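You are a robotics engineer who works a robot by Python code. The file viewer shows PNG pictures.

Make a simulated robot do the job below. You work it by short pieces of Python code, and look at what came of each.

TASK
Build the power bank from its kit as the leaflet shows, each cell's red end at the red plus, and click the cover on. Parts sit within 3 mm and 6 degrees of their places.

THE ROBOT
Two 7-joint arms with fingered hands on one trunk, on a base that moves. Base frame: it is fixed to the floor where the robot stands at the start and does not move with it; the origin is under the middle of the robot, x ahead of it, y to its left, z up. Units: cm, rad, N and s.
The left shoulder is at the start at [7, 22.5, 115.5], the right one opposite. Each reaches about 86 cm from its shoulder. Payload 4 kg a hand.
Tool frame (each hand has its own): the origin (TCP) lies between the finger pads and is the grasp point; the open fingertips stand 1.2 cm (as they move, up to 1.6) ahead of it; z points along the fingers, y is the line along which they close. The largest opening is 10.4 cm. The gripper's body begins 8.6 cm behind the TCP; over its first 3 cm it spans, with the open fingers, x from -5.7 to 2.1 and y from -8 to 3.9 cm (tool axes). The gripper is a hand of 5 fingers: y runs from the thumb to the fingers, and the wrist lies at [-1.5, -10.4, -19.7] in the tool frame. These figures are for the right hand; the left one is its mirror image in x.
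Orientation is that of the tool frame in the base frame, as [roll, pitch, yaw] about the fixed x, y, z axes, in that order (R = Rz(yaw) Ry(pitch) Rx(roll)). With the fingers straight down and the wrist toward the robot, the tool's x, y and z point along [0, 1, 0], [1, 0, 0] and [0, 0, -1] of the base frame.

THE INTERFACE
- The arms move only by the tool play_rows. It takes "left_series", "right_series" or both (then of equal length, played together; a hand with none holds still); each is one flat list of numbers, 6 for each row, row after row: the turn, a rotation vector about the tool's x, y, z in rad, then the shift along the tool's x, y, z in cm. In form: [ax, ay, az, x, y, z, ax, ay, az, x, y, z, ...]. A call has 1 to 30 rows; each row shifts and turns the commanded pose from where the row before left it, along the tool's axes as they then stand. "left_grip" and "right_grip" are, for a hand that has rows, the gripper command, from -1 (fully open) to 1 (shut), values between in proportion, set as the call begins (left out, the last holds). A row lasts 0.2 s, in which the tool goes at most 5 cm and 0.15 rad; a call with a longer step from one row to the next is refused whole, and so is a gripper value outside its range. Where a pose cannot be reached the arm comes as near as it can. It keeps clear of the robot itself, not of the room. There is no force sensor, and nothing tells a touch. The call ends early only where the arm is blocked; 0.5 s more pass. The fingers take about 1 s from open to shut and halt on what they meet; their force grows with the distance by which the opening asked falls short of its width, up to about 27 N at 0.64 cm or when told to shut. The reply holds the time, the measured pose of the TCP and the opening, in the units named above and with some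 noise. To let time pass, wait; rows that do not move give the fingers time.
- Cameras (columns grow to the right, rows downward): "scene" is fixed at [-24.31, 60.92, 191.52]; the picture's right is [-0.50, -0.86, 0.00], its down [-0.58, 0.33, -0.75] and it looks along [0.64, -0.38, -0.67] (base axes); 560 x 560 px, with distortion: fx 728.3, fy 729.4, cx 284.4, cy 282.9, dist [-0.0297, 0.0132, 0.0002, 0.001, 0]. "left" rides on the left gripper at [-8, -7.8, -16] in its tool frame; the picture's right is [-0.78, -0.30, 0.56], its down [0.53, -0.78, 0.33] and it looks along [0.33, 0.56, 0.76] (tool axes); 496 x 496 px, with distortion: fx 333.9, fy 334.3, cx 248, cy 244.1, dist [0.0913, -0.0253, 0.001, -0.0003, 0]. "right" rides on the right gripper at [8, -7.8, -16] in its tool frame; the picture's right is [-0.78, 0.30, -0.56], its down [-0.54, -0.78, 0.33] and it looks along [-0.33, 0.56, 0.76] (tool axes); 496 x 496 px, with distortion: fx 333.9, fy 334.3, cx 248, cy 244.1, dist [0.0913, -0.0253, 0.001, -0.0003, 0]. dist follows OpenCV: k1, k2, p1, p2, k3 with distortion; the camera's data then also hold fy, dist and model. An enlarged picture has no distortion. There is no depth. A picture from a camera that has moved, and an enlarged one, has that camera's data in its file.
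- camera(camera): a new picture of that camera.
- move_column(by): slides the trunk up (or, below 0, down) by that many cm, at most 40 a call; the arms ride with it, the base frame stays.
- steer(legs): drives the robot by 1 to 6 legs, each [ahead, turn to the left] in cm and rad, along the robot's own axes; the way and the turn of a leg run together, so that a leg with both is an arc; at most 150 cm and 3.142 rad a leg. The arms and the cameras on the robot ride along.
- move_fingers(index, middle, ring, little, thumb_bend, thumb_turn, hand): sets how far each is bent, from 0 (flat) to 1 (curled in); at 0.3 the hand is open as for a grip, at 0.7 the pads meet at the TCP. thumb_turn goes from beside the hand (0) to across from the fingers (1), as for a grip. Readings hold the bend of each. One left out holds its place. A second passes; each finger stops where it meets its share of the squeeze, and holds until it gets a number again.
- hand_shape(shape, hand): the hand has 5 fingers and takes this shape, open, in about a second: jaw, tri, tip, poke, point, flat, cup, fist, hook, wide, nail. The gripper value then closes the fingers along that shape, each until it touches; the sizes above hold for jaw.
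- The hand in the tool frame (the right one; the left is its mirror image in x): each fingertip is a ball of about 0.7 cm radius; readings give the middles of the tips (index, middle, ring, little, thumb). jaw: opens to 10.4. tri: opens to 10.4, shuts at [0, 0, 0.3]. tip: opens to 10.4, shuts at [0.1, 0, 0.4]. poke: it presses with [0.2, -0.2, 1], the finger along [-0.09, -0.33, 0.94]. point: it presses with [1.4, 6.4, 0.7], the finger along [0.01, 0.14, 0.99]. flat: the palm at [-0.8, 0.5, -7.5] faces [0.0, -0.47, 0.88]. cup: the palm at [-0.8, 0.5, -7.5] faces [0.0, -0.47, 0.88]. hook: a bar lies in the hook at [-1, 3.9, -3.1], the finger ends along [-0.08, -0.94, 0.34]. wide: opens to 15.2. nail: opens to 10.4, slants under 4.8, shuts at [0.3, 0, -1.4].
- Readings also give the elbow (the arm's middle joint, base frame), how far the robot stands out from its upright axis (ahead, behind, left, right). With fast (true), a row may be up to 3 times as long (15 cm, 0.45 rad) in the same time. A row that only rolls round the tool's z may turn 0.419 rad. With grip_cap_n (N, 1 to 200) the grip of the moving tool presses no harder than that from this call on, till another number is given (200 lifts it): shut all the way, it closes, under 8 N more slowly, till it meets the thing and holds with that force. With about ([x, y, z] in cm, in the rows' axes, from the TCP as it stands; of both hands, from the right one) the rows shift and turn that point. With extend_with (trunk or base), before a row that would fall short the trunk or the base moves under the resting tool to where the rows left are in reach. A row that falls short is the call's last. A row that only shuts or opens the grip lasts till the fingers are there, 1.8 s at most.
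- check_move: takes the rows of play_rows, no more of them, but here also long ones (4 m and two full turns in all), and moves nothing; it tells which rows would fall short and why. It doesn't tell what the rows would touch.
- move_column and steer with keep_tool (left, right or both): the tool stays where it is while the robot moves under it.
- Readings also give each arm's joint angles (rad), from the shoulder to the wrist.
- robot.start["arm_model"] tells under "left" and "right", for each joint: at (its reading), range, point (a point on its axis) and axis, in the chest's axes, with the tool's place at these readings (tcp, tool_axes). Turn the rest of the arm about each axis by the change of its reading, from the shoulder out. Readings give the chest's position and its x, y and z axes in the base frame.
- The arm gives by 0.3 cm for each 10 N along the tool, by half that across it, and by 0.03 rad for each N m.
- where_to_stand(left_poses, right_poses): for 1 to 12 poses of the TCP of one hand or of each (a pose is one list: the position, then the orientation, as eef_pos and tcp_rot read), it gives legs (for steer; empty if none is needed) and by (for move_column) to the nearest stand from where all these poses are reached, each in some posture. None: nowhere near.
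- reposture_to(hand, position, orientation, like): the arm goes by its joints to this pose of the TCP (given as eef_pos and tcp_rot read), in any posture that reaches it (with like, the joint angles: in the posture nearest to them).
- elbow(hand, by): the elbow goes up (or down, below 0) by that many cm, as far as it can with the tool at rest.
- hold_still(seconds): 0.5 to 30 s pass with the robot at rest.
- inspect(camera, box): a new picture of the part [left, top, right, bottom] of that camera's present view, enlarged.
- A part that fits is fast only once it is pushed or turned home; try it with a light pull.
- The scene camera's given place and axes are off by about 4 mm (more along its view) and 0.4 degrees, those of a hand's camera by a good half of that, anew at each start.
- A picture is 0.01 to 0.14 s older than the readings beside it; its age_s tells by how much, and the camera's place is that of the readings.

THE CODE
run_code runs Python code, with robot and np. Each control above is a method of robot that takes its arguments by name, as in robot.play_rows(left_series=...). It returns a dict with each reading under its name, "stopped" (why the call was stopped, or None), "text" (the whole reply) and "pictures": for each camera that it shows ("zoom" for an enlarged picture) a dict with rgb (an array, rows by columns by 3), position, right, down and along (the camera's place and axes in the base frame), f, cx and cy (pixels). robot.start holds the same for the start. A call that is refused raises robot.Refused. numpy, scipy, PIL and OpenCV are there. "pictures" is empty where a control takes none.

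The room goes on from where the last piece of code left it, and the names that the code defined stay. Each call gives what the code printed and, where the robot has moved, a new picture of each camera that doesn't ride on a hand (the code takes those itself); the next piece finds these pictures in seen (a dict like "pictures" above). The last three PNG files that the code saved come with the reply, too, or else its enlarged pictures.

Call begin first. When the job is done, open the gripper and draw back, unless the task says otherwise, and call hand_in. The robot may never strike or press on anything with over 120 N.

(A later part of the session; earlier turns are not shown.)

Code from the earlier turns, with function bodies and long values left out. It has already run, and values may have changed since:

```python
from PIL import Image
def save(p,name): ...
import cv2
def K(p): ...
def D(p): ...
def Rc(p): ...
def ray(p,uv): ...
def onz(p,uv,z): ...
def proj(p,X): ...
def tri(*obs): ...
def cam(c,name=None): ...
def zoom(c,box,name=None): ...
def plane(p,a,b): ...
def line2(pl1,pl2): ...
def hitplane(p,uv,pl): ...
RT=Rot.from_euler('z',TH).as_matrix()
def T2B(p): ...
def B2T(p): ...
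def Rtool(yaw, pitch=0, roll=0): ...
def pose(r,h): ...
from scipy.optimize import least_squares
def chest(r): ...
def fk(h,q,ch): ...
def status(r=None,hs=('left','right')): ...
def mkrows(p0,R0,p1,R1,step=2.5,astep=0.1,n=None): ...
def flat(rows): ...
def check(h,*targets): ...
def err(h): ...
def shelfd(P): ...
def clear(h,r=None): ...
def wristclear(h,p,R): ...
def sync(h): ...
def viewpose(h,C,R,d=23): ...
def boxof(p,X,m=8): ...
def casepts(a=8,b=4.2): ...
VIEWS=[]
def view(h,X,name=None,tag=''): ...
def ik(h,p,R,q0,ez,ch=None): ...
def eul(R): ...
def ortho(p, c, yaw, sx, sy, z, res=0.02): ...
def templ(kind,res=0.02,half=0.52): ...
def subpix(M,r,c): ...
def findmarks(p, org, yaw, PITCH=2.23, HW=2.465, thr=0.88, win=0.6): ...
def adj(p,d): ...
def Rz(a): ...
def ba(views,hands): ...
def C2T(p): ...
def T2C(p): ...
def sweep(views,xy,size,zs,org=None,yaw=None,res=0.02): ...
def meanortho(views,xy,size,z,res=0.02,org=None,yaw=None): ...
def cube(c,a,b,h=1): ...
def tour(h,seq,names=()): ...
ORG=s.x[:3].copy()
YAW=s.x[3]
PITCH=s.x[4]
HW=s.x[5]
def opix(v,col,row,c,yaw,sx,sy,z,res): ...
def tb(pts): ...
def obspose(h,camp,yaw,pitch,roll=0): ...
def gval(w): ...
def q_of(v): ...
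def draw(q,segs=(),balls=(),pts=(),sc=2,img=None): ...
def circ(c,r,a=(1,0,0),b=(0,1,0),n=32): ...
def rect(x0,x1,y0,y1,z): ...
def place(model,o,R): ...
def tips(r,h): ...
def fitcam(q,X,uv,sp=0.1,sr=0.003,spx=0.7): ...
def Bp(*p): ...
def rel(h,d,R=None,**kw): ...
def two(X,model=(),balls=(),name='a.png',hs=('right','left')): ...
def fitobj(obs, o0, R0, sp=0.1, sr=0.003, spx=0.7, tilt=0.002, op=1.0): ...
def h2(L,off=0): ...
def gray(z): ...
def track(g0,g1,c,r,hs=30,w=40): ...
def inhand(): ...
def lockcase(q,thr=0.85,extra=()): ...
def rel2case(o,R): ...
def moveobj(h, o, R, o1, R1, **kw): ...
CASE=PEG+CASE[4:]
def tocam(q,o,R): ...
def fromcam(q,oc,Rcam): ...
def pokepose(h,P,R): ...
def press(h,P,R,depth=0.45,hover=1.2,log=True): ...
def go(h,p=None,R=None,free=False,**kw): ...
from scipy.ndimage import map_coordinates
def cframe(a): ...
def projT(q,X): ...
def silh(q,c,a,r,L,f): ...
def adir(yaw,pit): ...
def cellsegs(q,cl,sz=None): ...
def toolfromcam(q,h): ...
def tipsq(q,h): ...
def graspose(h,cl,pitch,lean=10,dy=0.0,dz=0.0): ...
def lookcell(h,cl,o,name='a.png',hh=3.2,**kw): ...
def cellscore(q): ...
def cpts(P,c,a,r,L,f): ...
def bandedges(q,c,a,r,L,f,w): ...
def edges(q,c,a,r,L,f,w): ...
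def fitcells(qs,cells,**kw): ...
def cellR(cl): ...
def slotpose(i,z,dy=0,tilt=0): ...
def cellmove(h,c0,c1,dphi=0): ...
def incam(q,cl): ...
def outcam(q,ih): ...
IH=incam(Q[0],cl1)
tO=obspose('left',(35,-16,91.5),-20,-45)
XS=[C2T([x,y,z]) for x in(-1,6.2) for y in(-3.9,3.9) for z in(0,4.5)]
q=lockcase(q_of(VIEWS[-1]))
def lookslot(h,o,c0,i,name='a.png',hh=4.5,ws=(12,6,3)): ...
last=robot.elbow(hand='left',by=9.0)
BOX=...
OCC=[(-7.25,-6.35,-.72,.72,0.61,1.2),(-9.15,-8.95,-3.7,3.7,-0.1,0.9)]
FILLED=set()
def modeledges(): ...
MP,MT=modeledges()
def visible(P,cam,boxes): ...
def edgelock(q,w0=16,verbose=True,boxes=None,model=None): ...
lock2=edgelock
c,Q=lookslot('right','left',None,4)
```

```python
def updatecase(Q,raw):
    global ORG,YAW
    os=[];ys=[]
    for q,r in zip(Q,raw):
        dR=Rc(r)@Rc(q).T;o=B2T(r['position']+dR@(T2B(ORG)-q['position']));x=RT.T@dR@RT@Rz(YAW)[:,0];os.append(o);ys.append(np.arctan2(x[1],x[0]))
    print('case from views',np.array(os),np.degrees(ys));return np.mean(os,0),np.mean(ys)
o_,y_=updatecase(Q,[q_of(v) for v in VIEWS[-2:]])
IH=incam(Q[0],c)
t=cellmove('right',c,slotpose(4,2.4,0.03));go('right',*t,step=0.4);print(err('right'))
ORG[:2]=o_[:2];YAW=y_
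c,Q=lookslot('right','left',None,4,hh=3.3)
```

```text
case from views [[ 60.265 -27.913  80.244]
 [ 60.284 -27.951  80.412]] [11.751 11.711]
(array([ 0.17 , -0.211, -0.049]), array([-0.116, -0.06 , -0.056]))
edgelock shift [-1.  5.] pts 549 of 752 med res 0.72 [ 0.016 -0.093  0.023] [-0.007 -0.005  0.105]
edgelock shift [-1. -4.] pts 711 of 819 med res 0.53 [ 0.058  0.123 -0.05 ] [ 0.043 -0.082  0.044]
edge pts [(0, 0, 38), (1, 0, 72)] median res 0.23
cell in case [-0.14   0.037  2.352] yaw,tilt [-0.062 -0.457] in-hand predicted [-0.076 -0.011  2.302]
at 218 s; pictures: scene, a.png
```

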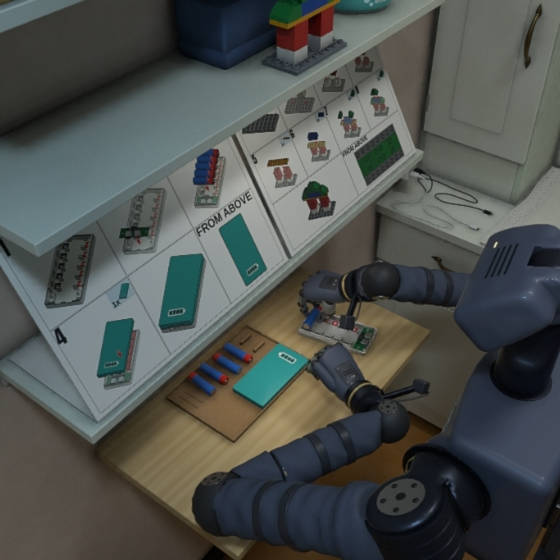

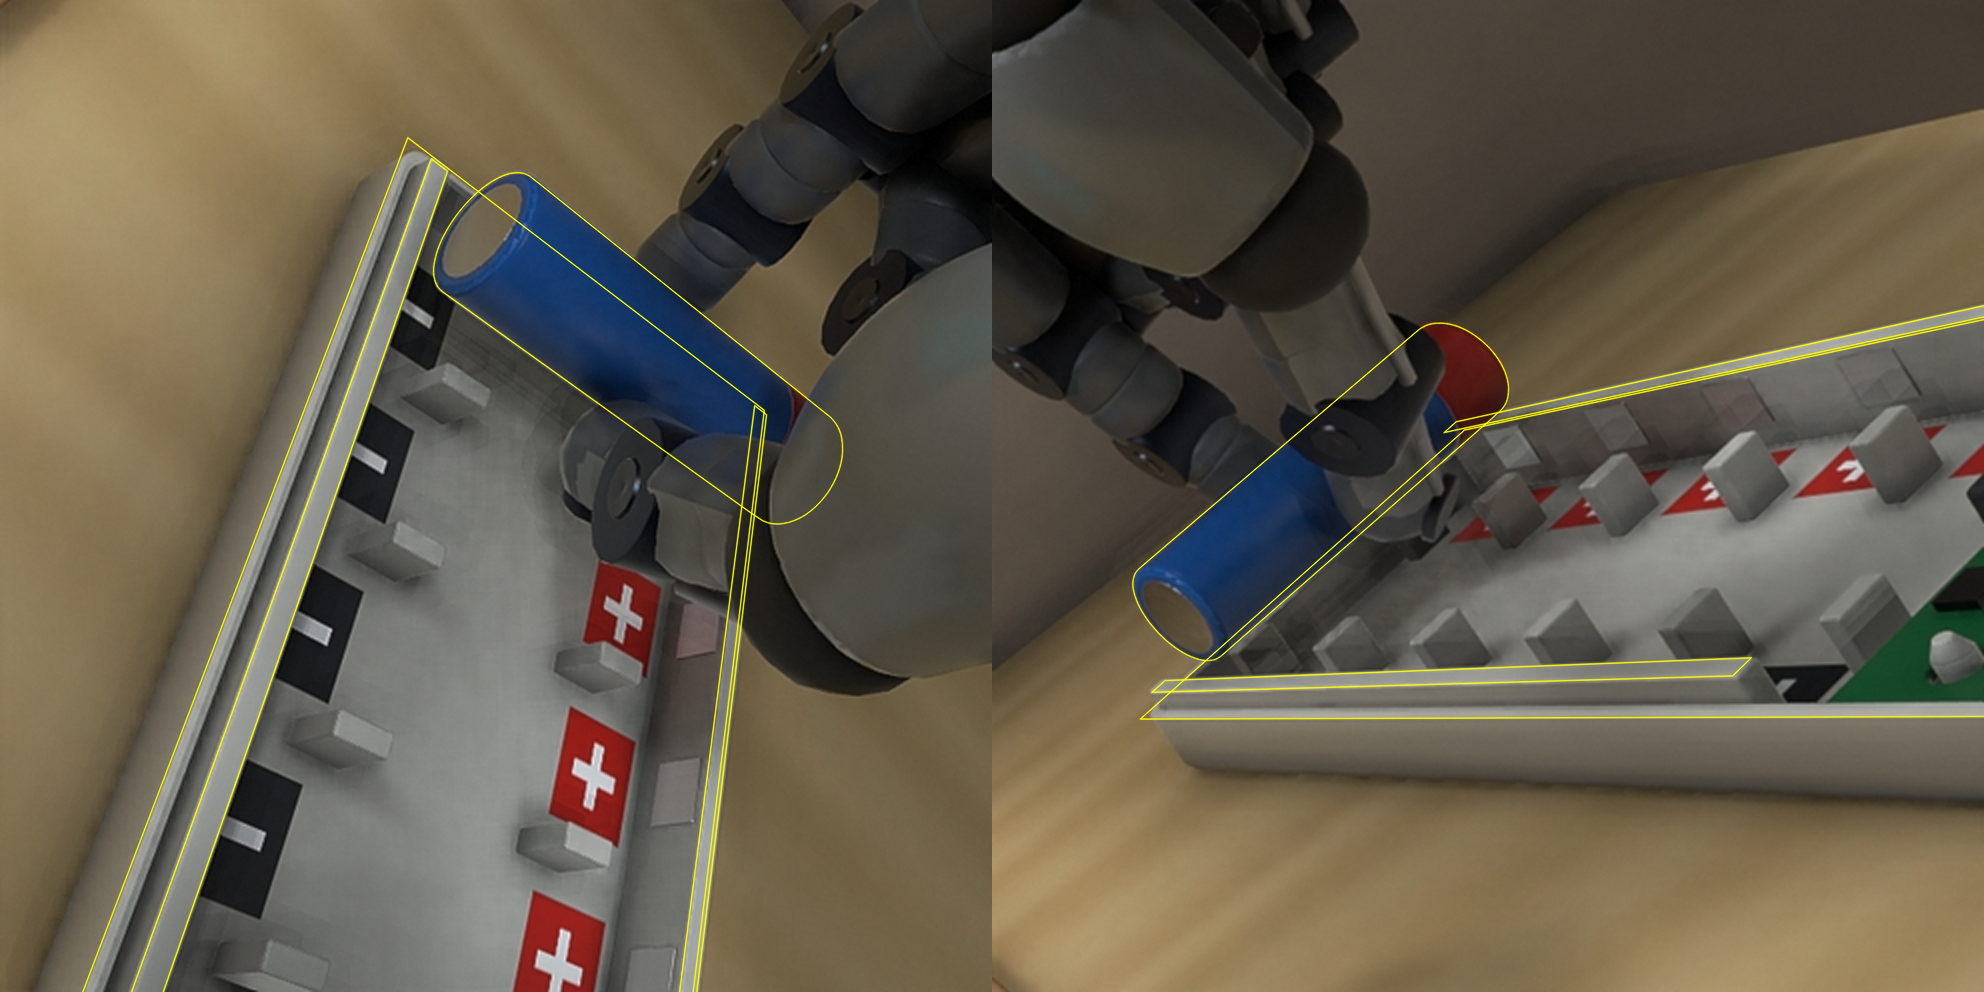

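```python
IH=incam(Q[0],c)
t=cellmove('right',c,slotpose(4,1.8,0.03));go('right',*t,step=0.15);print(err('right'))
c,Q=lookslot('right','left',None,4,hh=2.8)
```

```text
(array([ 0.156, -0.201,  0.095]), array([ 0.041, -0.303,  0.052]))
edgelock shift [ 4. -5.] pts 543 of 746 med res 0.58 [-0.04   0.057 -0.032] [-0.116 -0.1    0.107]
edgelock shift [-1. -5.] pts 674 of 819 med res 0.54 [ 0.018  0.12  -0.041] [ 0.011 -0.004  0.005]
edge pts [(0, 0, 38), (1, 0, 67)] median res 0.23
cell in case [-0.034 -0.001  1.808] yaw,tilt [-0.156  0.053] in-hand predicted [-0.04   0.004  1.813]
at 219 s; pictures: scene, a.png
```

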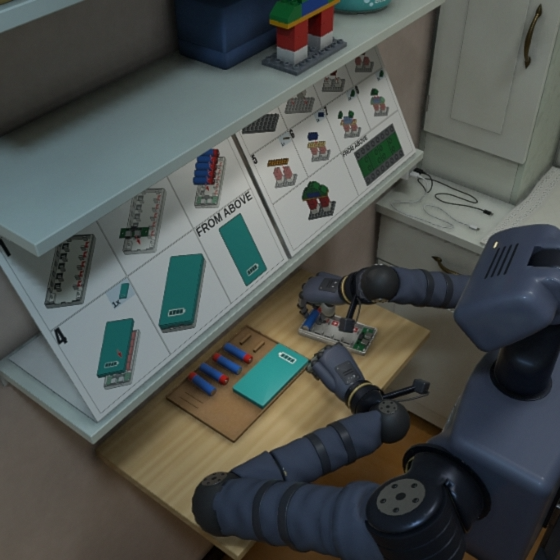

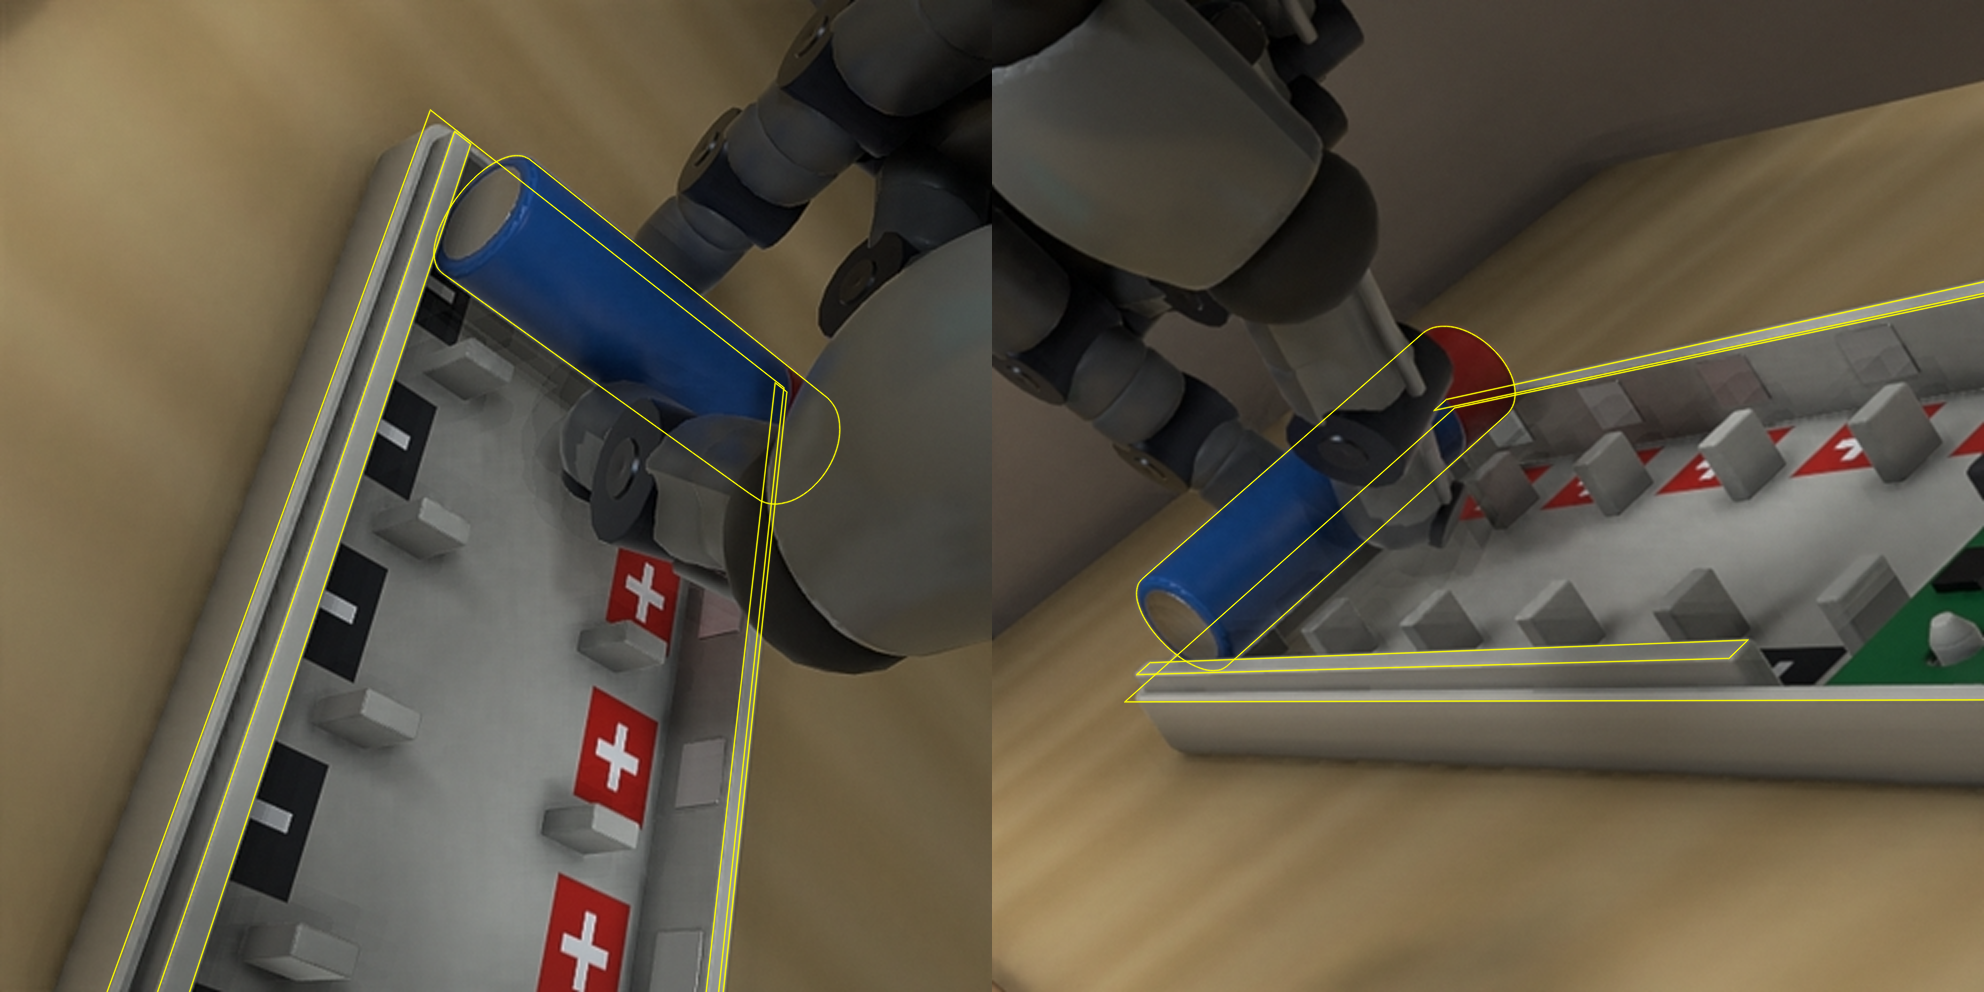

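```python
IH=incam(Q[0],c)
t=cellmove('right',c,slotpose(4,1.42,0.02));go('right',*t,step=0.15);print(err('right'))
c,Q=lookslot('right','left',None,4,hh=2.8,name='b.png')
last=robot.play_rows(right_series=[0]*6,right_grip=gval(2.3));print(last['right_width'],err('right'))
rel('right',[-0.2,0,2.2],step=0.6)
c,Q=lookslot('right','left',slotpose(4,0.92),4,hh=2.8)
```

```text
(array([ 0.18 , -0.076,  0.162]), array([-0.086, -0.213,  0.218]))
edgelock shift [-2. -5.] pts 535 of 746 med res 0.53 [ 0.036  0.018 -0.043] [-0.323  0.19   0.377]
edgelock shift [-6. -2.] pts 676 of 819 med res 0.53 [ 0.005  0.168 -0.025] [0.284 0.214 0.082]
edge pts [(0, 0, 35), (1, 0, 67)] median res 0.21
cell in case [0.087 0.029 1.617] yaw,tilt [ 0.054 -0.171] in-hand predicted [0.062 0.066 1.594]
2.59 (array([ 0.178, -0.054,  0.112]), array([ 0.027, -0.193,  0.275]))
edgelock shift [ 1. -6.] pts 561 of 765 med res 0.57 [-0.023  0.091 -0.022] [-0.229  0.162  0.377]
edgelock shift [-5. -2.] pts 665 of 819 med res 0.52 [0.029 0.194 0.003] [0.315 0.206 0.038]
edge pts [(1, 0, 15)] median res 1.48
cell in case [-0.142  0.039  1.125] yaw,tilt [-0.41  -0.538] in-hand predicted [-0.    0.    0.92]
at 223 s; pictures: scene, b.png, a.png
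```

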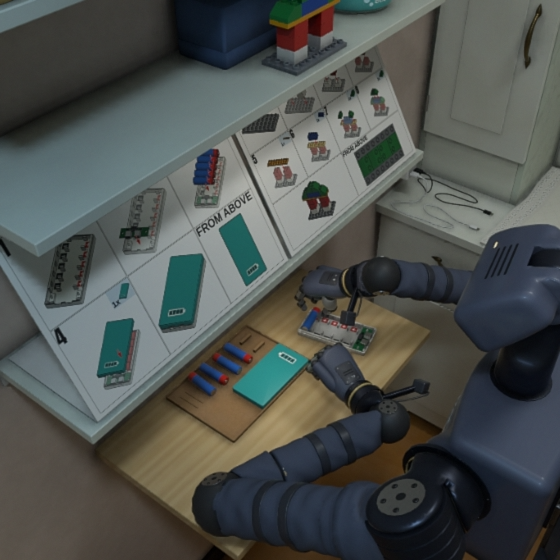

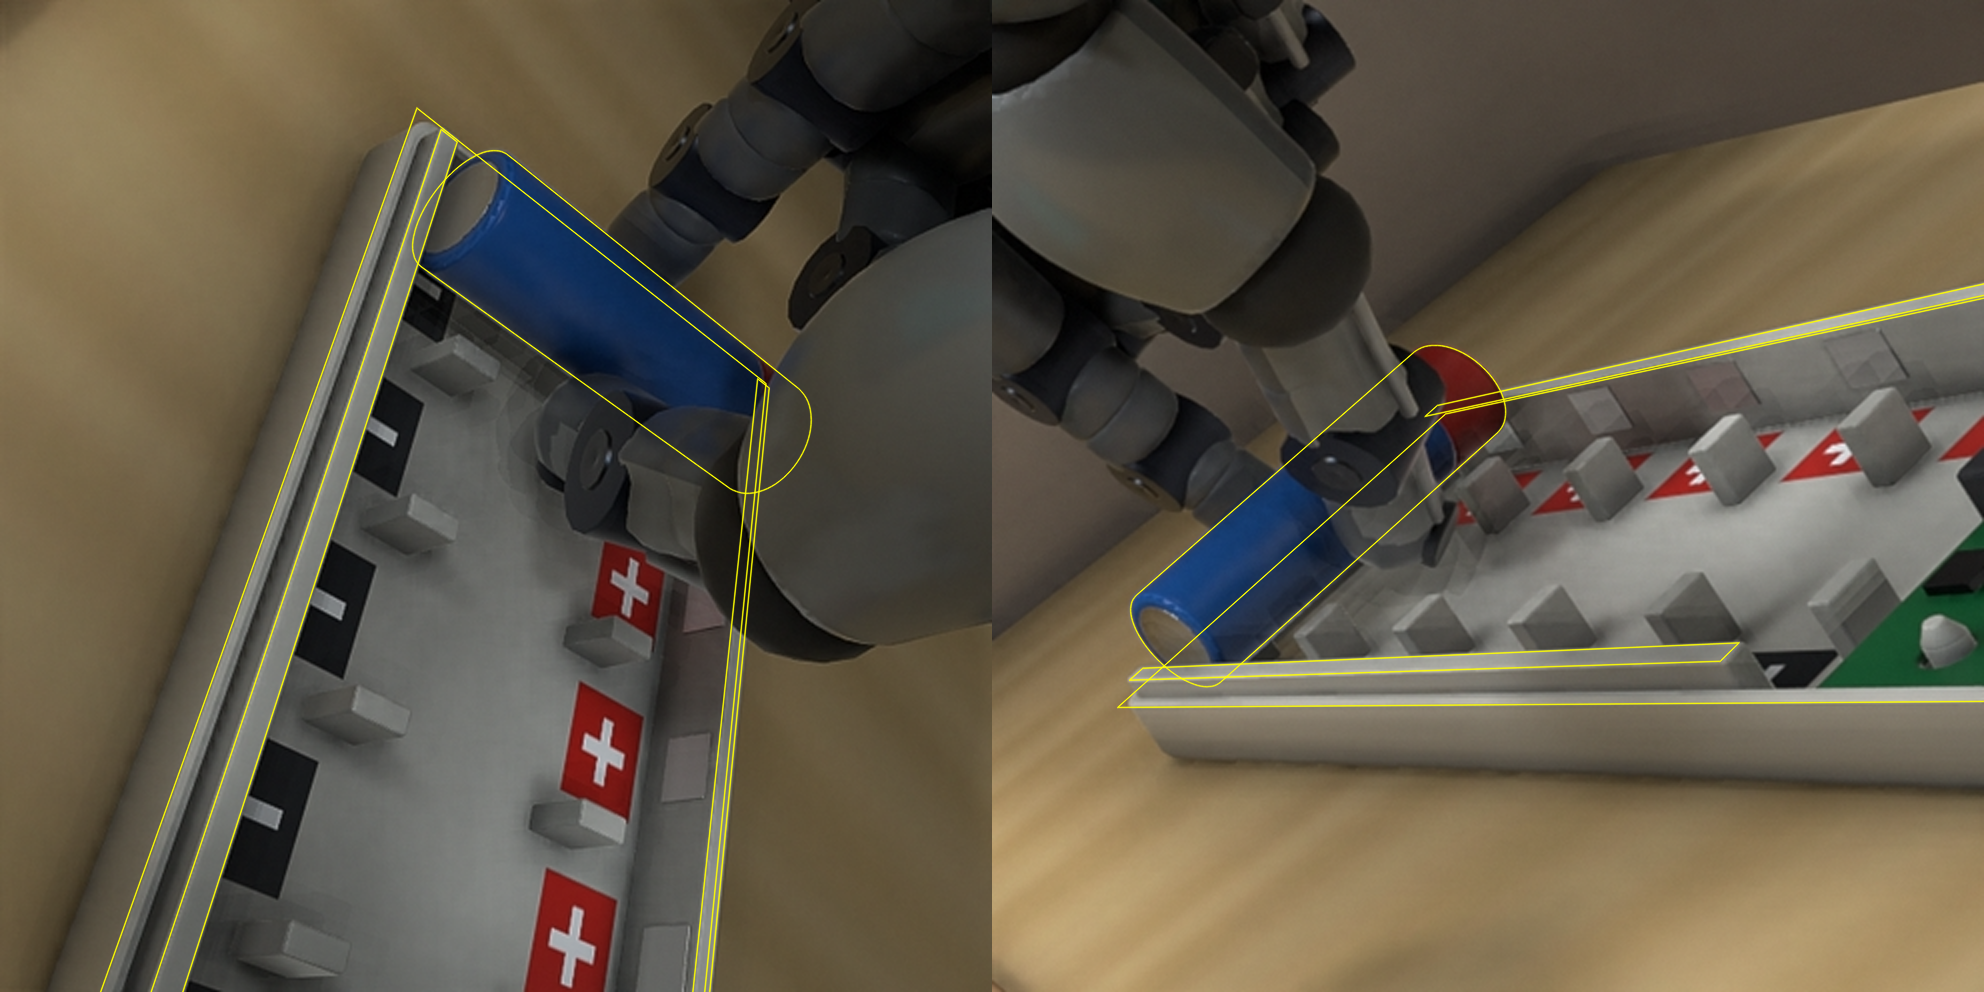

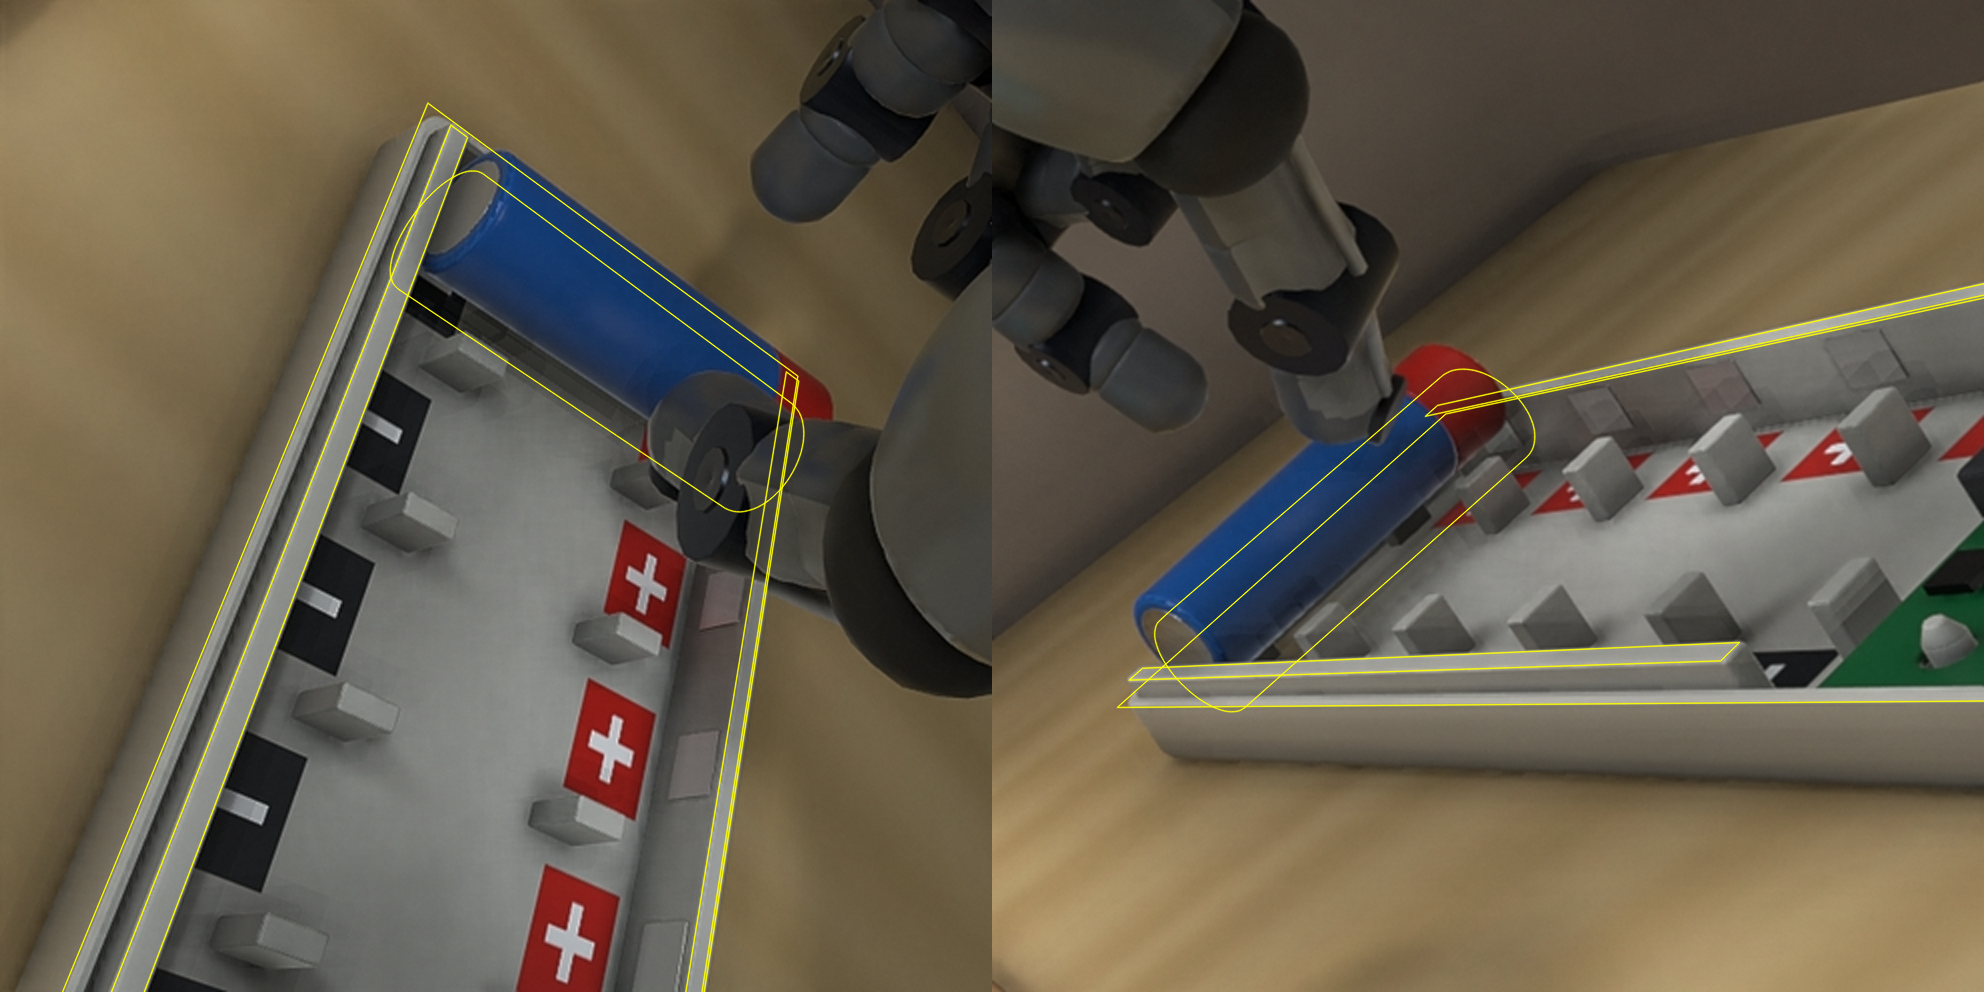

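```python
o_,y_=updatecase(Q,[q_of(v) for v in VIEWS[-2:]]);ORG[:2]=o_[:2];YAW=y_
rel('right',[0,0,1.2],step=0.8);last=robot.hand_shape(shape='poke',hand='right');print(last['right_fingertips'][0])
Rp=Rtool(np.degrees(YAW),-15,0)
p,_=pokepose('right',C2T([4.44,0,2.5]),Rp)
go('right',p+[0,0,0.6],Rp,step=1,free=True);print(err('right'))
c,Q=lookslot('right','left',slotpose(4,1.6),4,hh=4)
tp=tipsq(Q[0],'right')[0];print('tip',T2C(tp))
Image.fromarray(np.hstack([draw(q,cellsegs(q,c),[(tp,0.68)]) for q in Q])).save('a.png')
```

```text
case from views [[ 60.395 -27.86   80.342]
 [ 60.345 -27.867  80.405]] [12.168 12.088]
[0.2, 0.4, 0.37]
(array([-0.047, -0.217,  0.323]), array([-0.37 , -0.185,  0.192]))
edgelock shift [ 3. -3.] pts 654 of 828 med res 0.73 [-0.023  0.09  -0.061] [ 0.05  -0.099  0.127]
edgelock shift [-2. -3.] pts 660 of 817 med res 0.52 [ 0.053  0.11  -0.008] [ 0.049 -0.003 -0.031]
edge pts [(0, 0, 47), (1, 0, 97)] median res 0.15
cell in case [ 0.102 -0.016  1.581] yaw,tilt [0.544 0.071] in-hand predicted [-0.   0.   1.6]
tip [ 3.92  -0.208  3.982]
at 226 s; pictures: scene, a.png
```

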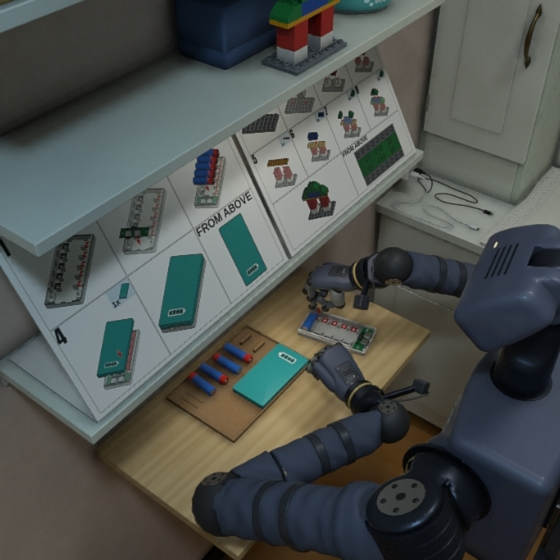

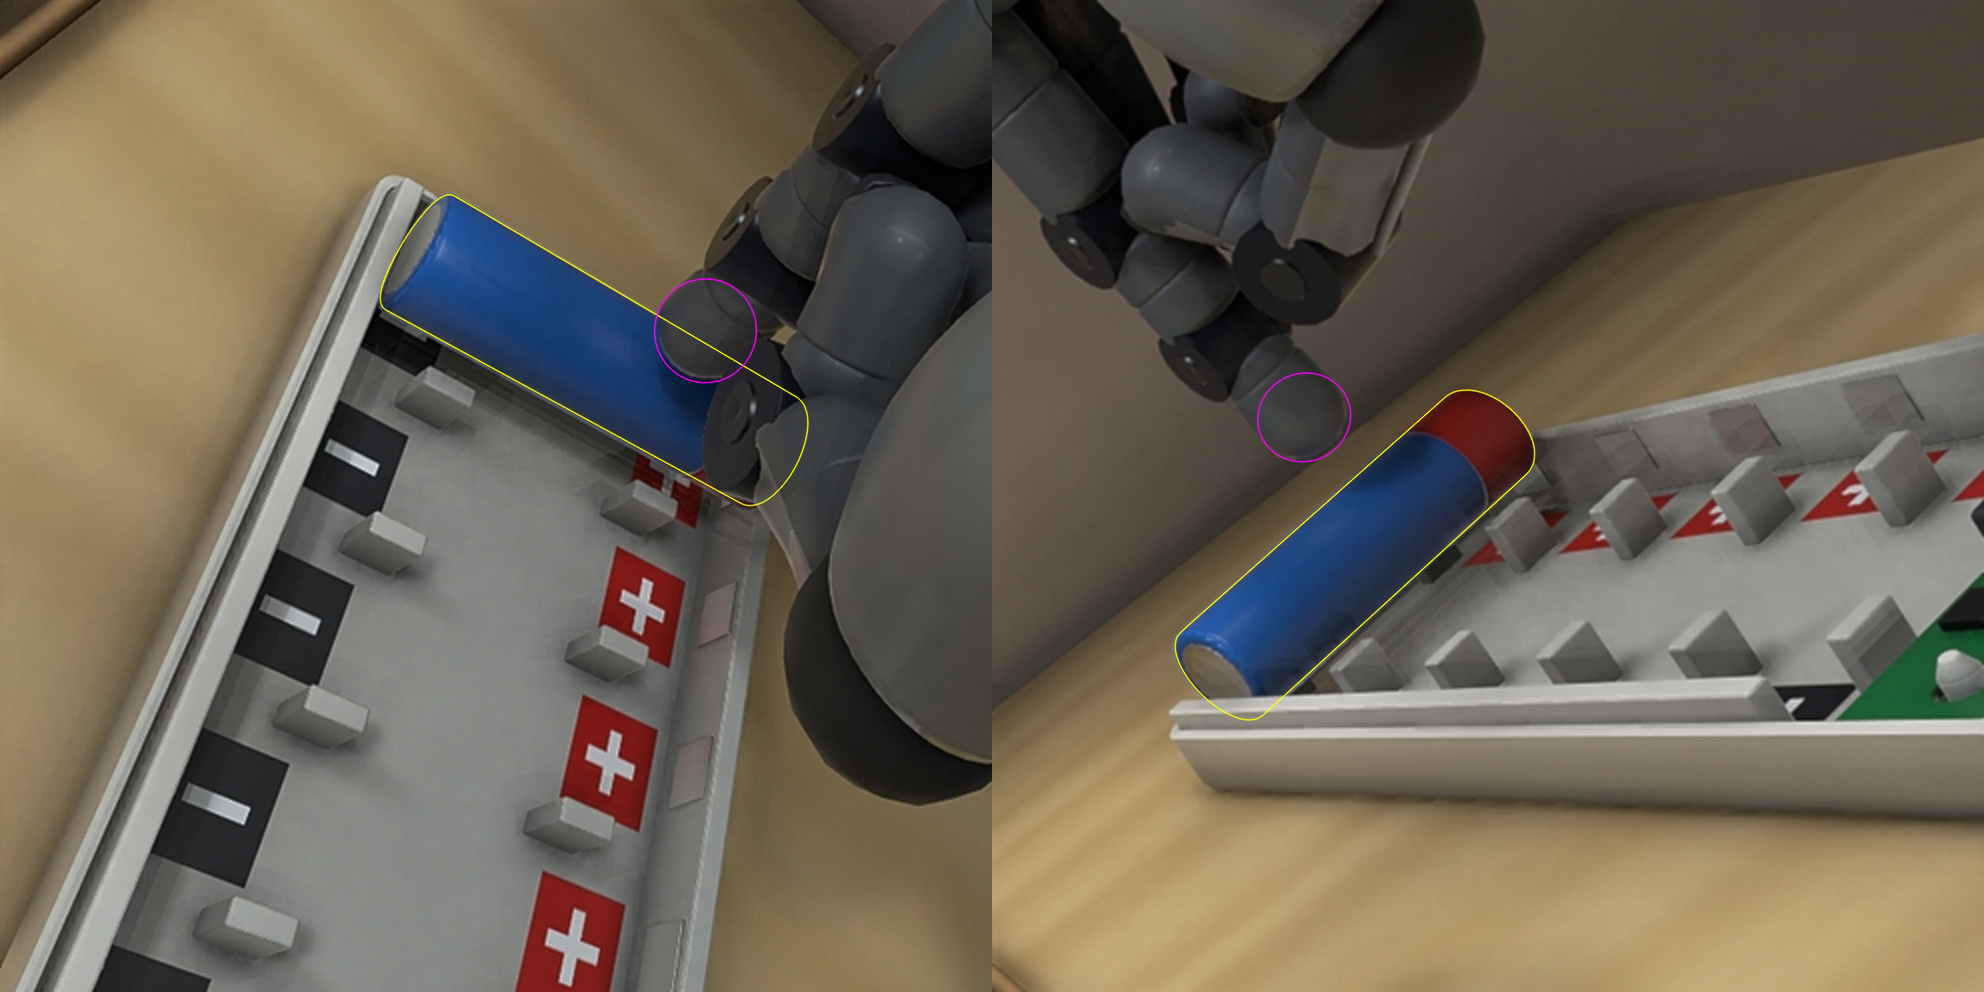

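```python
rel('right',Rz(YAW)@[0.6,0.2,-0.3],step=0.4);print(err('right'),last['right_fingertips'][0])
rel('right',[0,0,-0.4],step=0.3);e0=err('right')[0];print(e0)
for k in range(4):
    rel('right',[0,0,-0.25],step=0.13);print(k,err('right')[0]-e0,last['right_fingertips'][0])
c,Q=lookslot('right','left',slotpose(4,1.1),4,hh=3,ws=(20,10,5,3))
tp=tipsq(Q[0],'right')[0];print('tip',T2C(tp))
```

```text
(array([-0.071, -0.073,  0.193]), array([-0.495, -0.153,  0.077])) [0.23, 0.09, 0.27]
[0.039 0.011 0.093]
0 [ 0.128 -0.108  0.15 ] [0.18, 0.17, 0.24]
1 [ 0.2  -0.04  0.03] [0.36, -0.22, 0.19]
2 [ 0.206 -0.13   0.02 ] [0.35, -0.12, 0.27]
3 [ 0.145 -0.223 -0.05 ] [0.23, 0.06, 0.38]
edgelock shift [ 3. -8.] pts 412 of 818 med res 0.76 [-0.031 -0.203  0.135] [-1.31  -0.181 -0.169]
edgelock shift [ 3. -2.] pts 504 of 818 med res 0.70 [ 0.034 -0.019  0.008] [-0.028 -0.241  0.328]
edge pts [(0, 0, 9), (1, 0, 112)] median res 0.34
cell in case [ 0.047 -0.56   1.308] yaw,tilt [-0.851 -0.451] in-hand predicted [-0.   0.   1.1]
tip [ 4.682 -0.001  1.776]
at 233 s; pictures: scene, a.png
```

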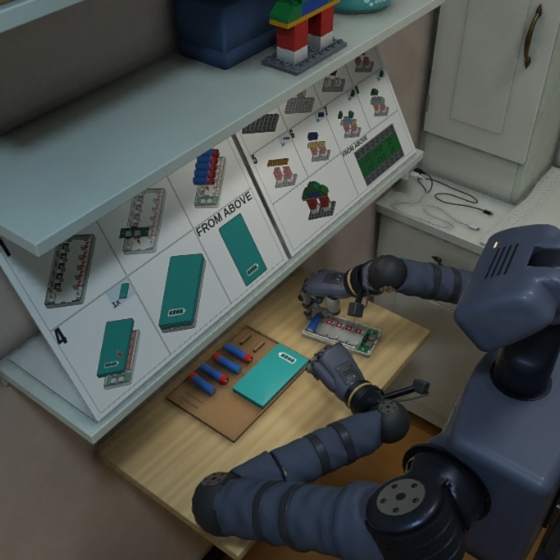

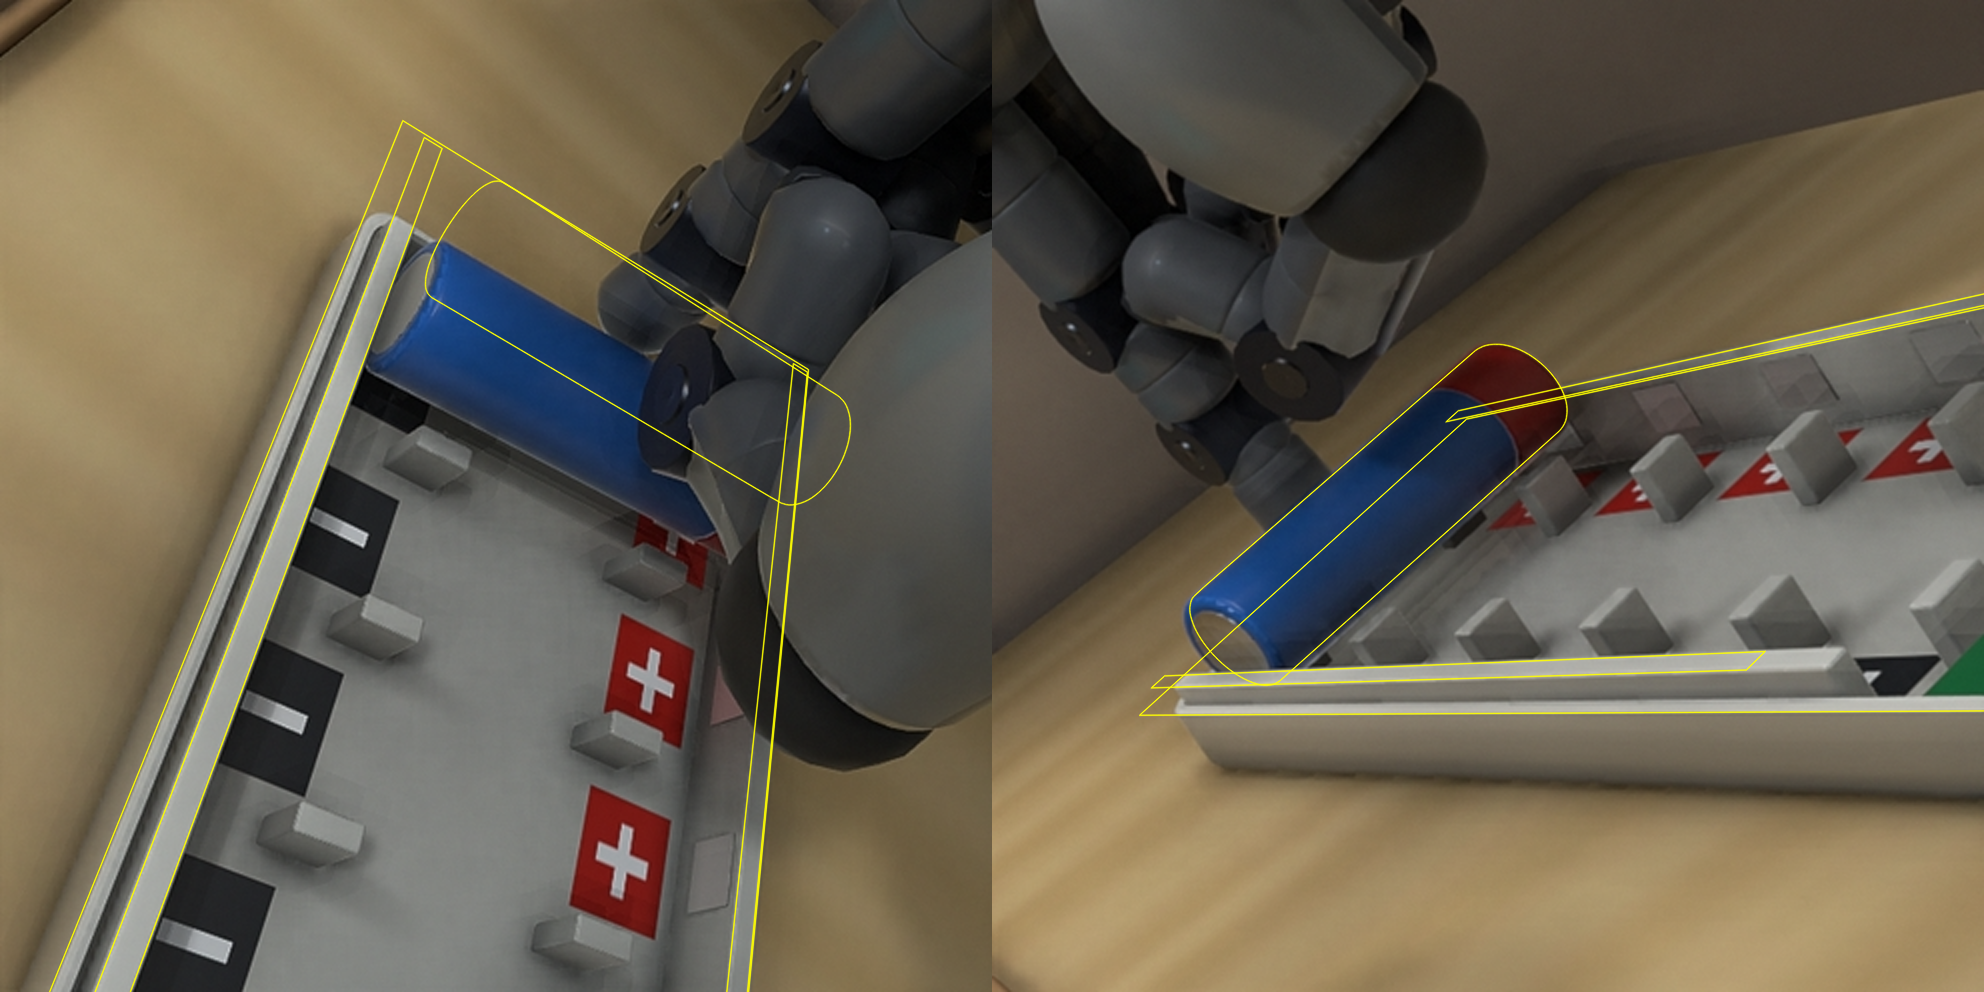

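```python
rel('right',Rz(YAW)@[0.3,0,1.0],step=0.5);rel('right',[0,0,2.2],step=0.8)
last=robot.hand_shape(shape='tip',hand='right');last=robot.play_rows(right_series=[0]*6,right_grip=1,grip_cap_n=20);last=robot.play_rows(right_series=[0]*12);print(last['right_width'],last['right_fingertips'])
ORG=ORG+Rz(YAW)@[-1.15,0,0]
def relocate(hs=('right','left'),X=None,name=None,w0=22):
    global ORG,YAW
    X=X or [C2T([x,y,z]) for x in(-6,6) for y in(-3.9,3.9) for z in(0,1.5)];raw=[]
    for h in hs: view(h,X,None,'x');raw.append(q_of(VIEWS[-1]))
    for it in range(2):
        Q=[edgelock(q,w0 if it==0 else 8,verbose=it==1) for q in raw];o_,y_=updatecase(Q,raw);ORG[:2]=o_[:2];YAW=y_
    Q=[edgelock(q,8,verbose=False) for q in raw]
    if name: Image.fromarray(np.hstack([draw(q,place(CASE[4:7],ORG,Rz(YAW))) for q in Q])).save(name)
    return Q
Q=relocate(name='a.png')
```

```text
0.01 [[0.19, 0.16, 0.3], [-0.76, -0.27, -5.64], [-2.39, -0.72, -6.37], [-3.71, -0.65, -6.95], [-0.41, -0.52, 0.19]]
case from views [[ 59.129 -28.012  80.362]
 [ 59.337 -28.061  80.377]] [12.324 12.217]
edgelock shift [-1.  2.] pts 566 of 725 med res 0.50 [-0.008 -0.016  0.123] [-0.037  0.059  0.022]
edgelock shift [-2. -2.] pts 612 of 788 med res 0.50 [ 0.05   0.092 -0.092] [-0.014 -0.014 -0.025]
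case from views [[ 59.132 -28.014  80.356]
 [ 59.334 -28.059  80.379]] [12.337 12.247]
at 244 s; pictures: scene, a.png
```

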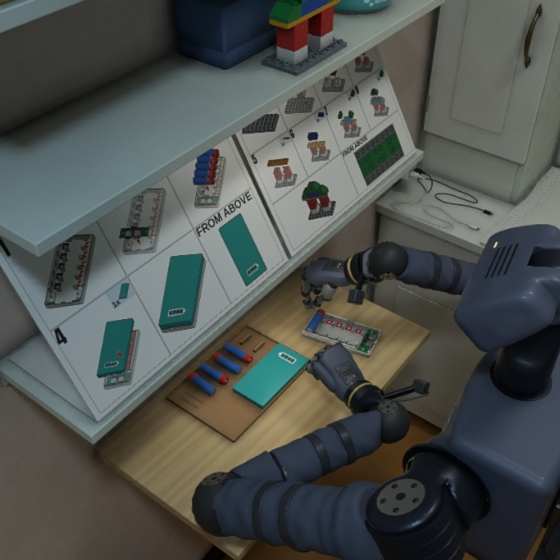

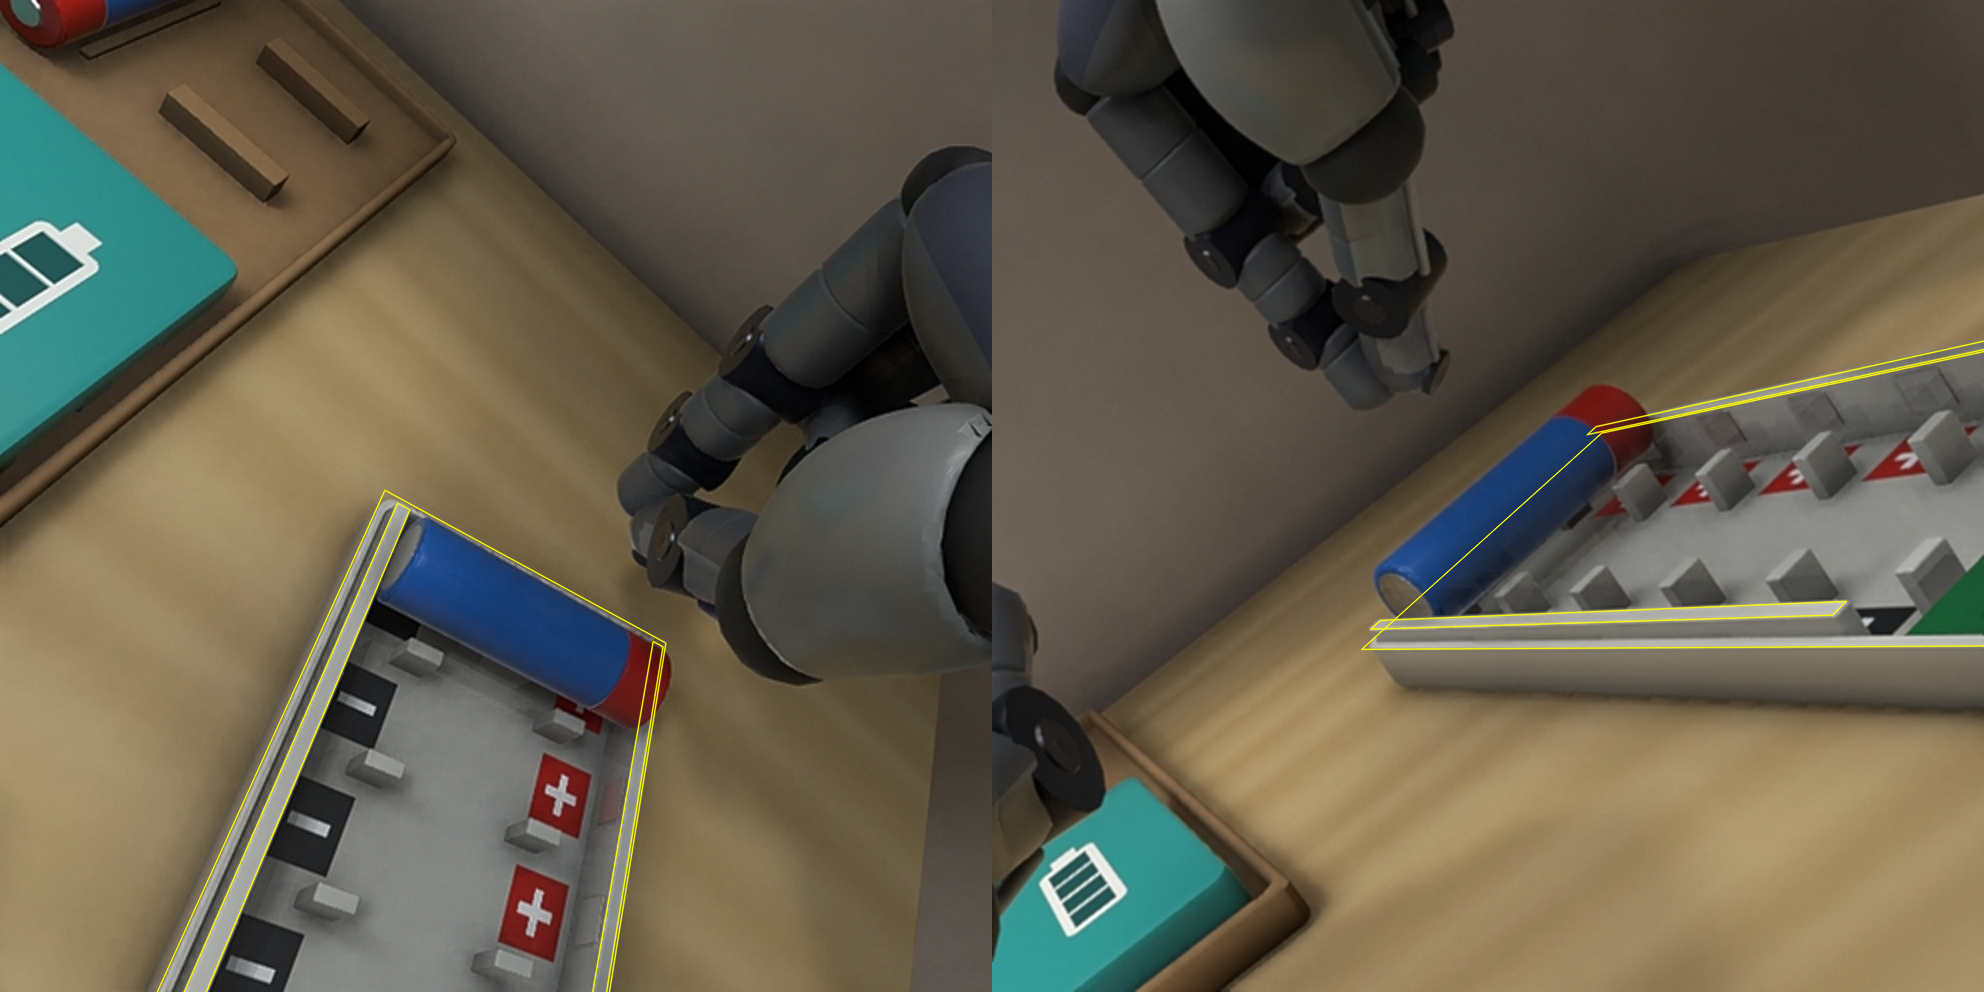

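```python
last=robot.play_rows(right_series=[0]*6,right_grip=gval(1.5));last=robot.play_rows(right_series=[0]*6,right_grip=gval(0.35),grip_cap_n=200);last=robot.play_rows(right_series=[0]*12);print(last['right_width'],last['right_fingertips'])
Rp=Rtool(np.degrees(YAW),-2.5,0)
go('right',C2T([4.5,0,1.6+1.35+0.35+0.9]),Rp,step=1,free=True);print(err('right'),clear('right'))
c,Q=lookslot('right','left',slotpose(4,1.6),4,hh=4)
tp=tipsq(Q[0],'right');print('tips',[T2C(t) for t in tp])
Image.fromarray(np.hstack([draw(q,cellsegs(q,c),list(zip(tp,(0.68,0.75)))) for q in Q])).save('a.png')
```

```text
0.39 [[0.12, 0.87, 0.45], [-0.89, -0.36, -4.72], [-2.52, -0.67, -5.53], [-3.73, -0.8, -6.22], [-0.02, -1.03, 0.35]]
(array([ 0.089, -0.096,  0.157]), array([ 0.136, -0.085, -0.087])) 4.6
edgelock shift [ 3. -2.] pts 686 of 852 med res 0.71 [-0.017 -0.014 -0.187] [ 0.037 -0.076  0.098]
edgelock shift [-3. -3.] pts 632 of 792 med res 0.53 [ 0.066  0.091 -0.093] [-0.021 -0.045 -0.045]
edge pts [(0, 0, 37), (1, 0, 94)] median res 0.20
cell in case [0.042 0.012 1.568] yaw,tilt [-0.196 -0.225] in-hand predicted [ 0.  -0.   1.6]
tips [array([ 5.371, -0.001,  3.903]), array([ 3.468, -0.14 ,  3.919])]
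at 253 s; pictures: scene, a.png
```

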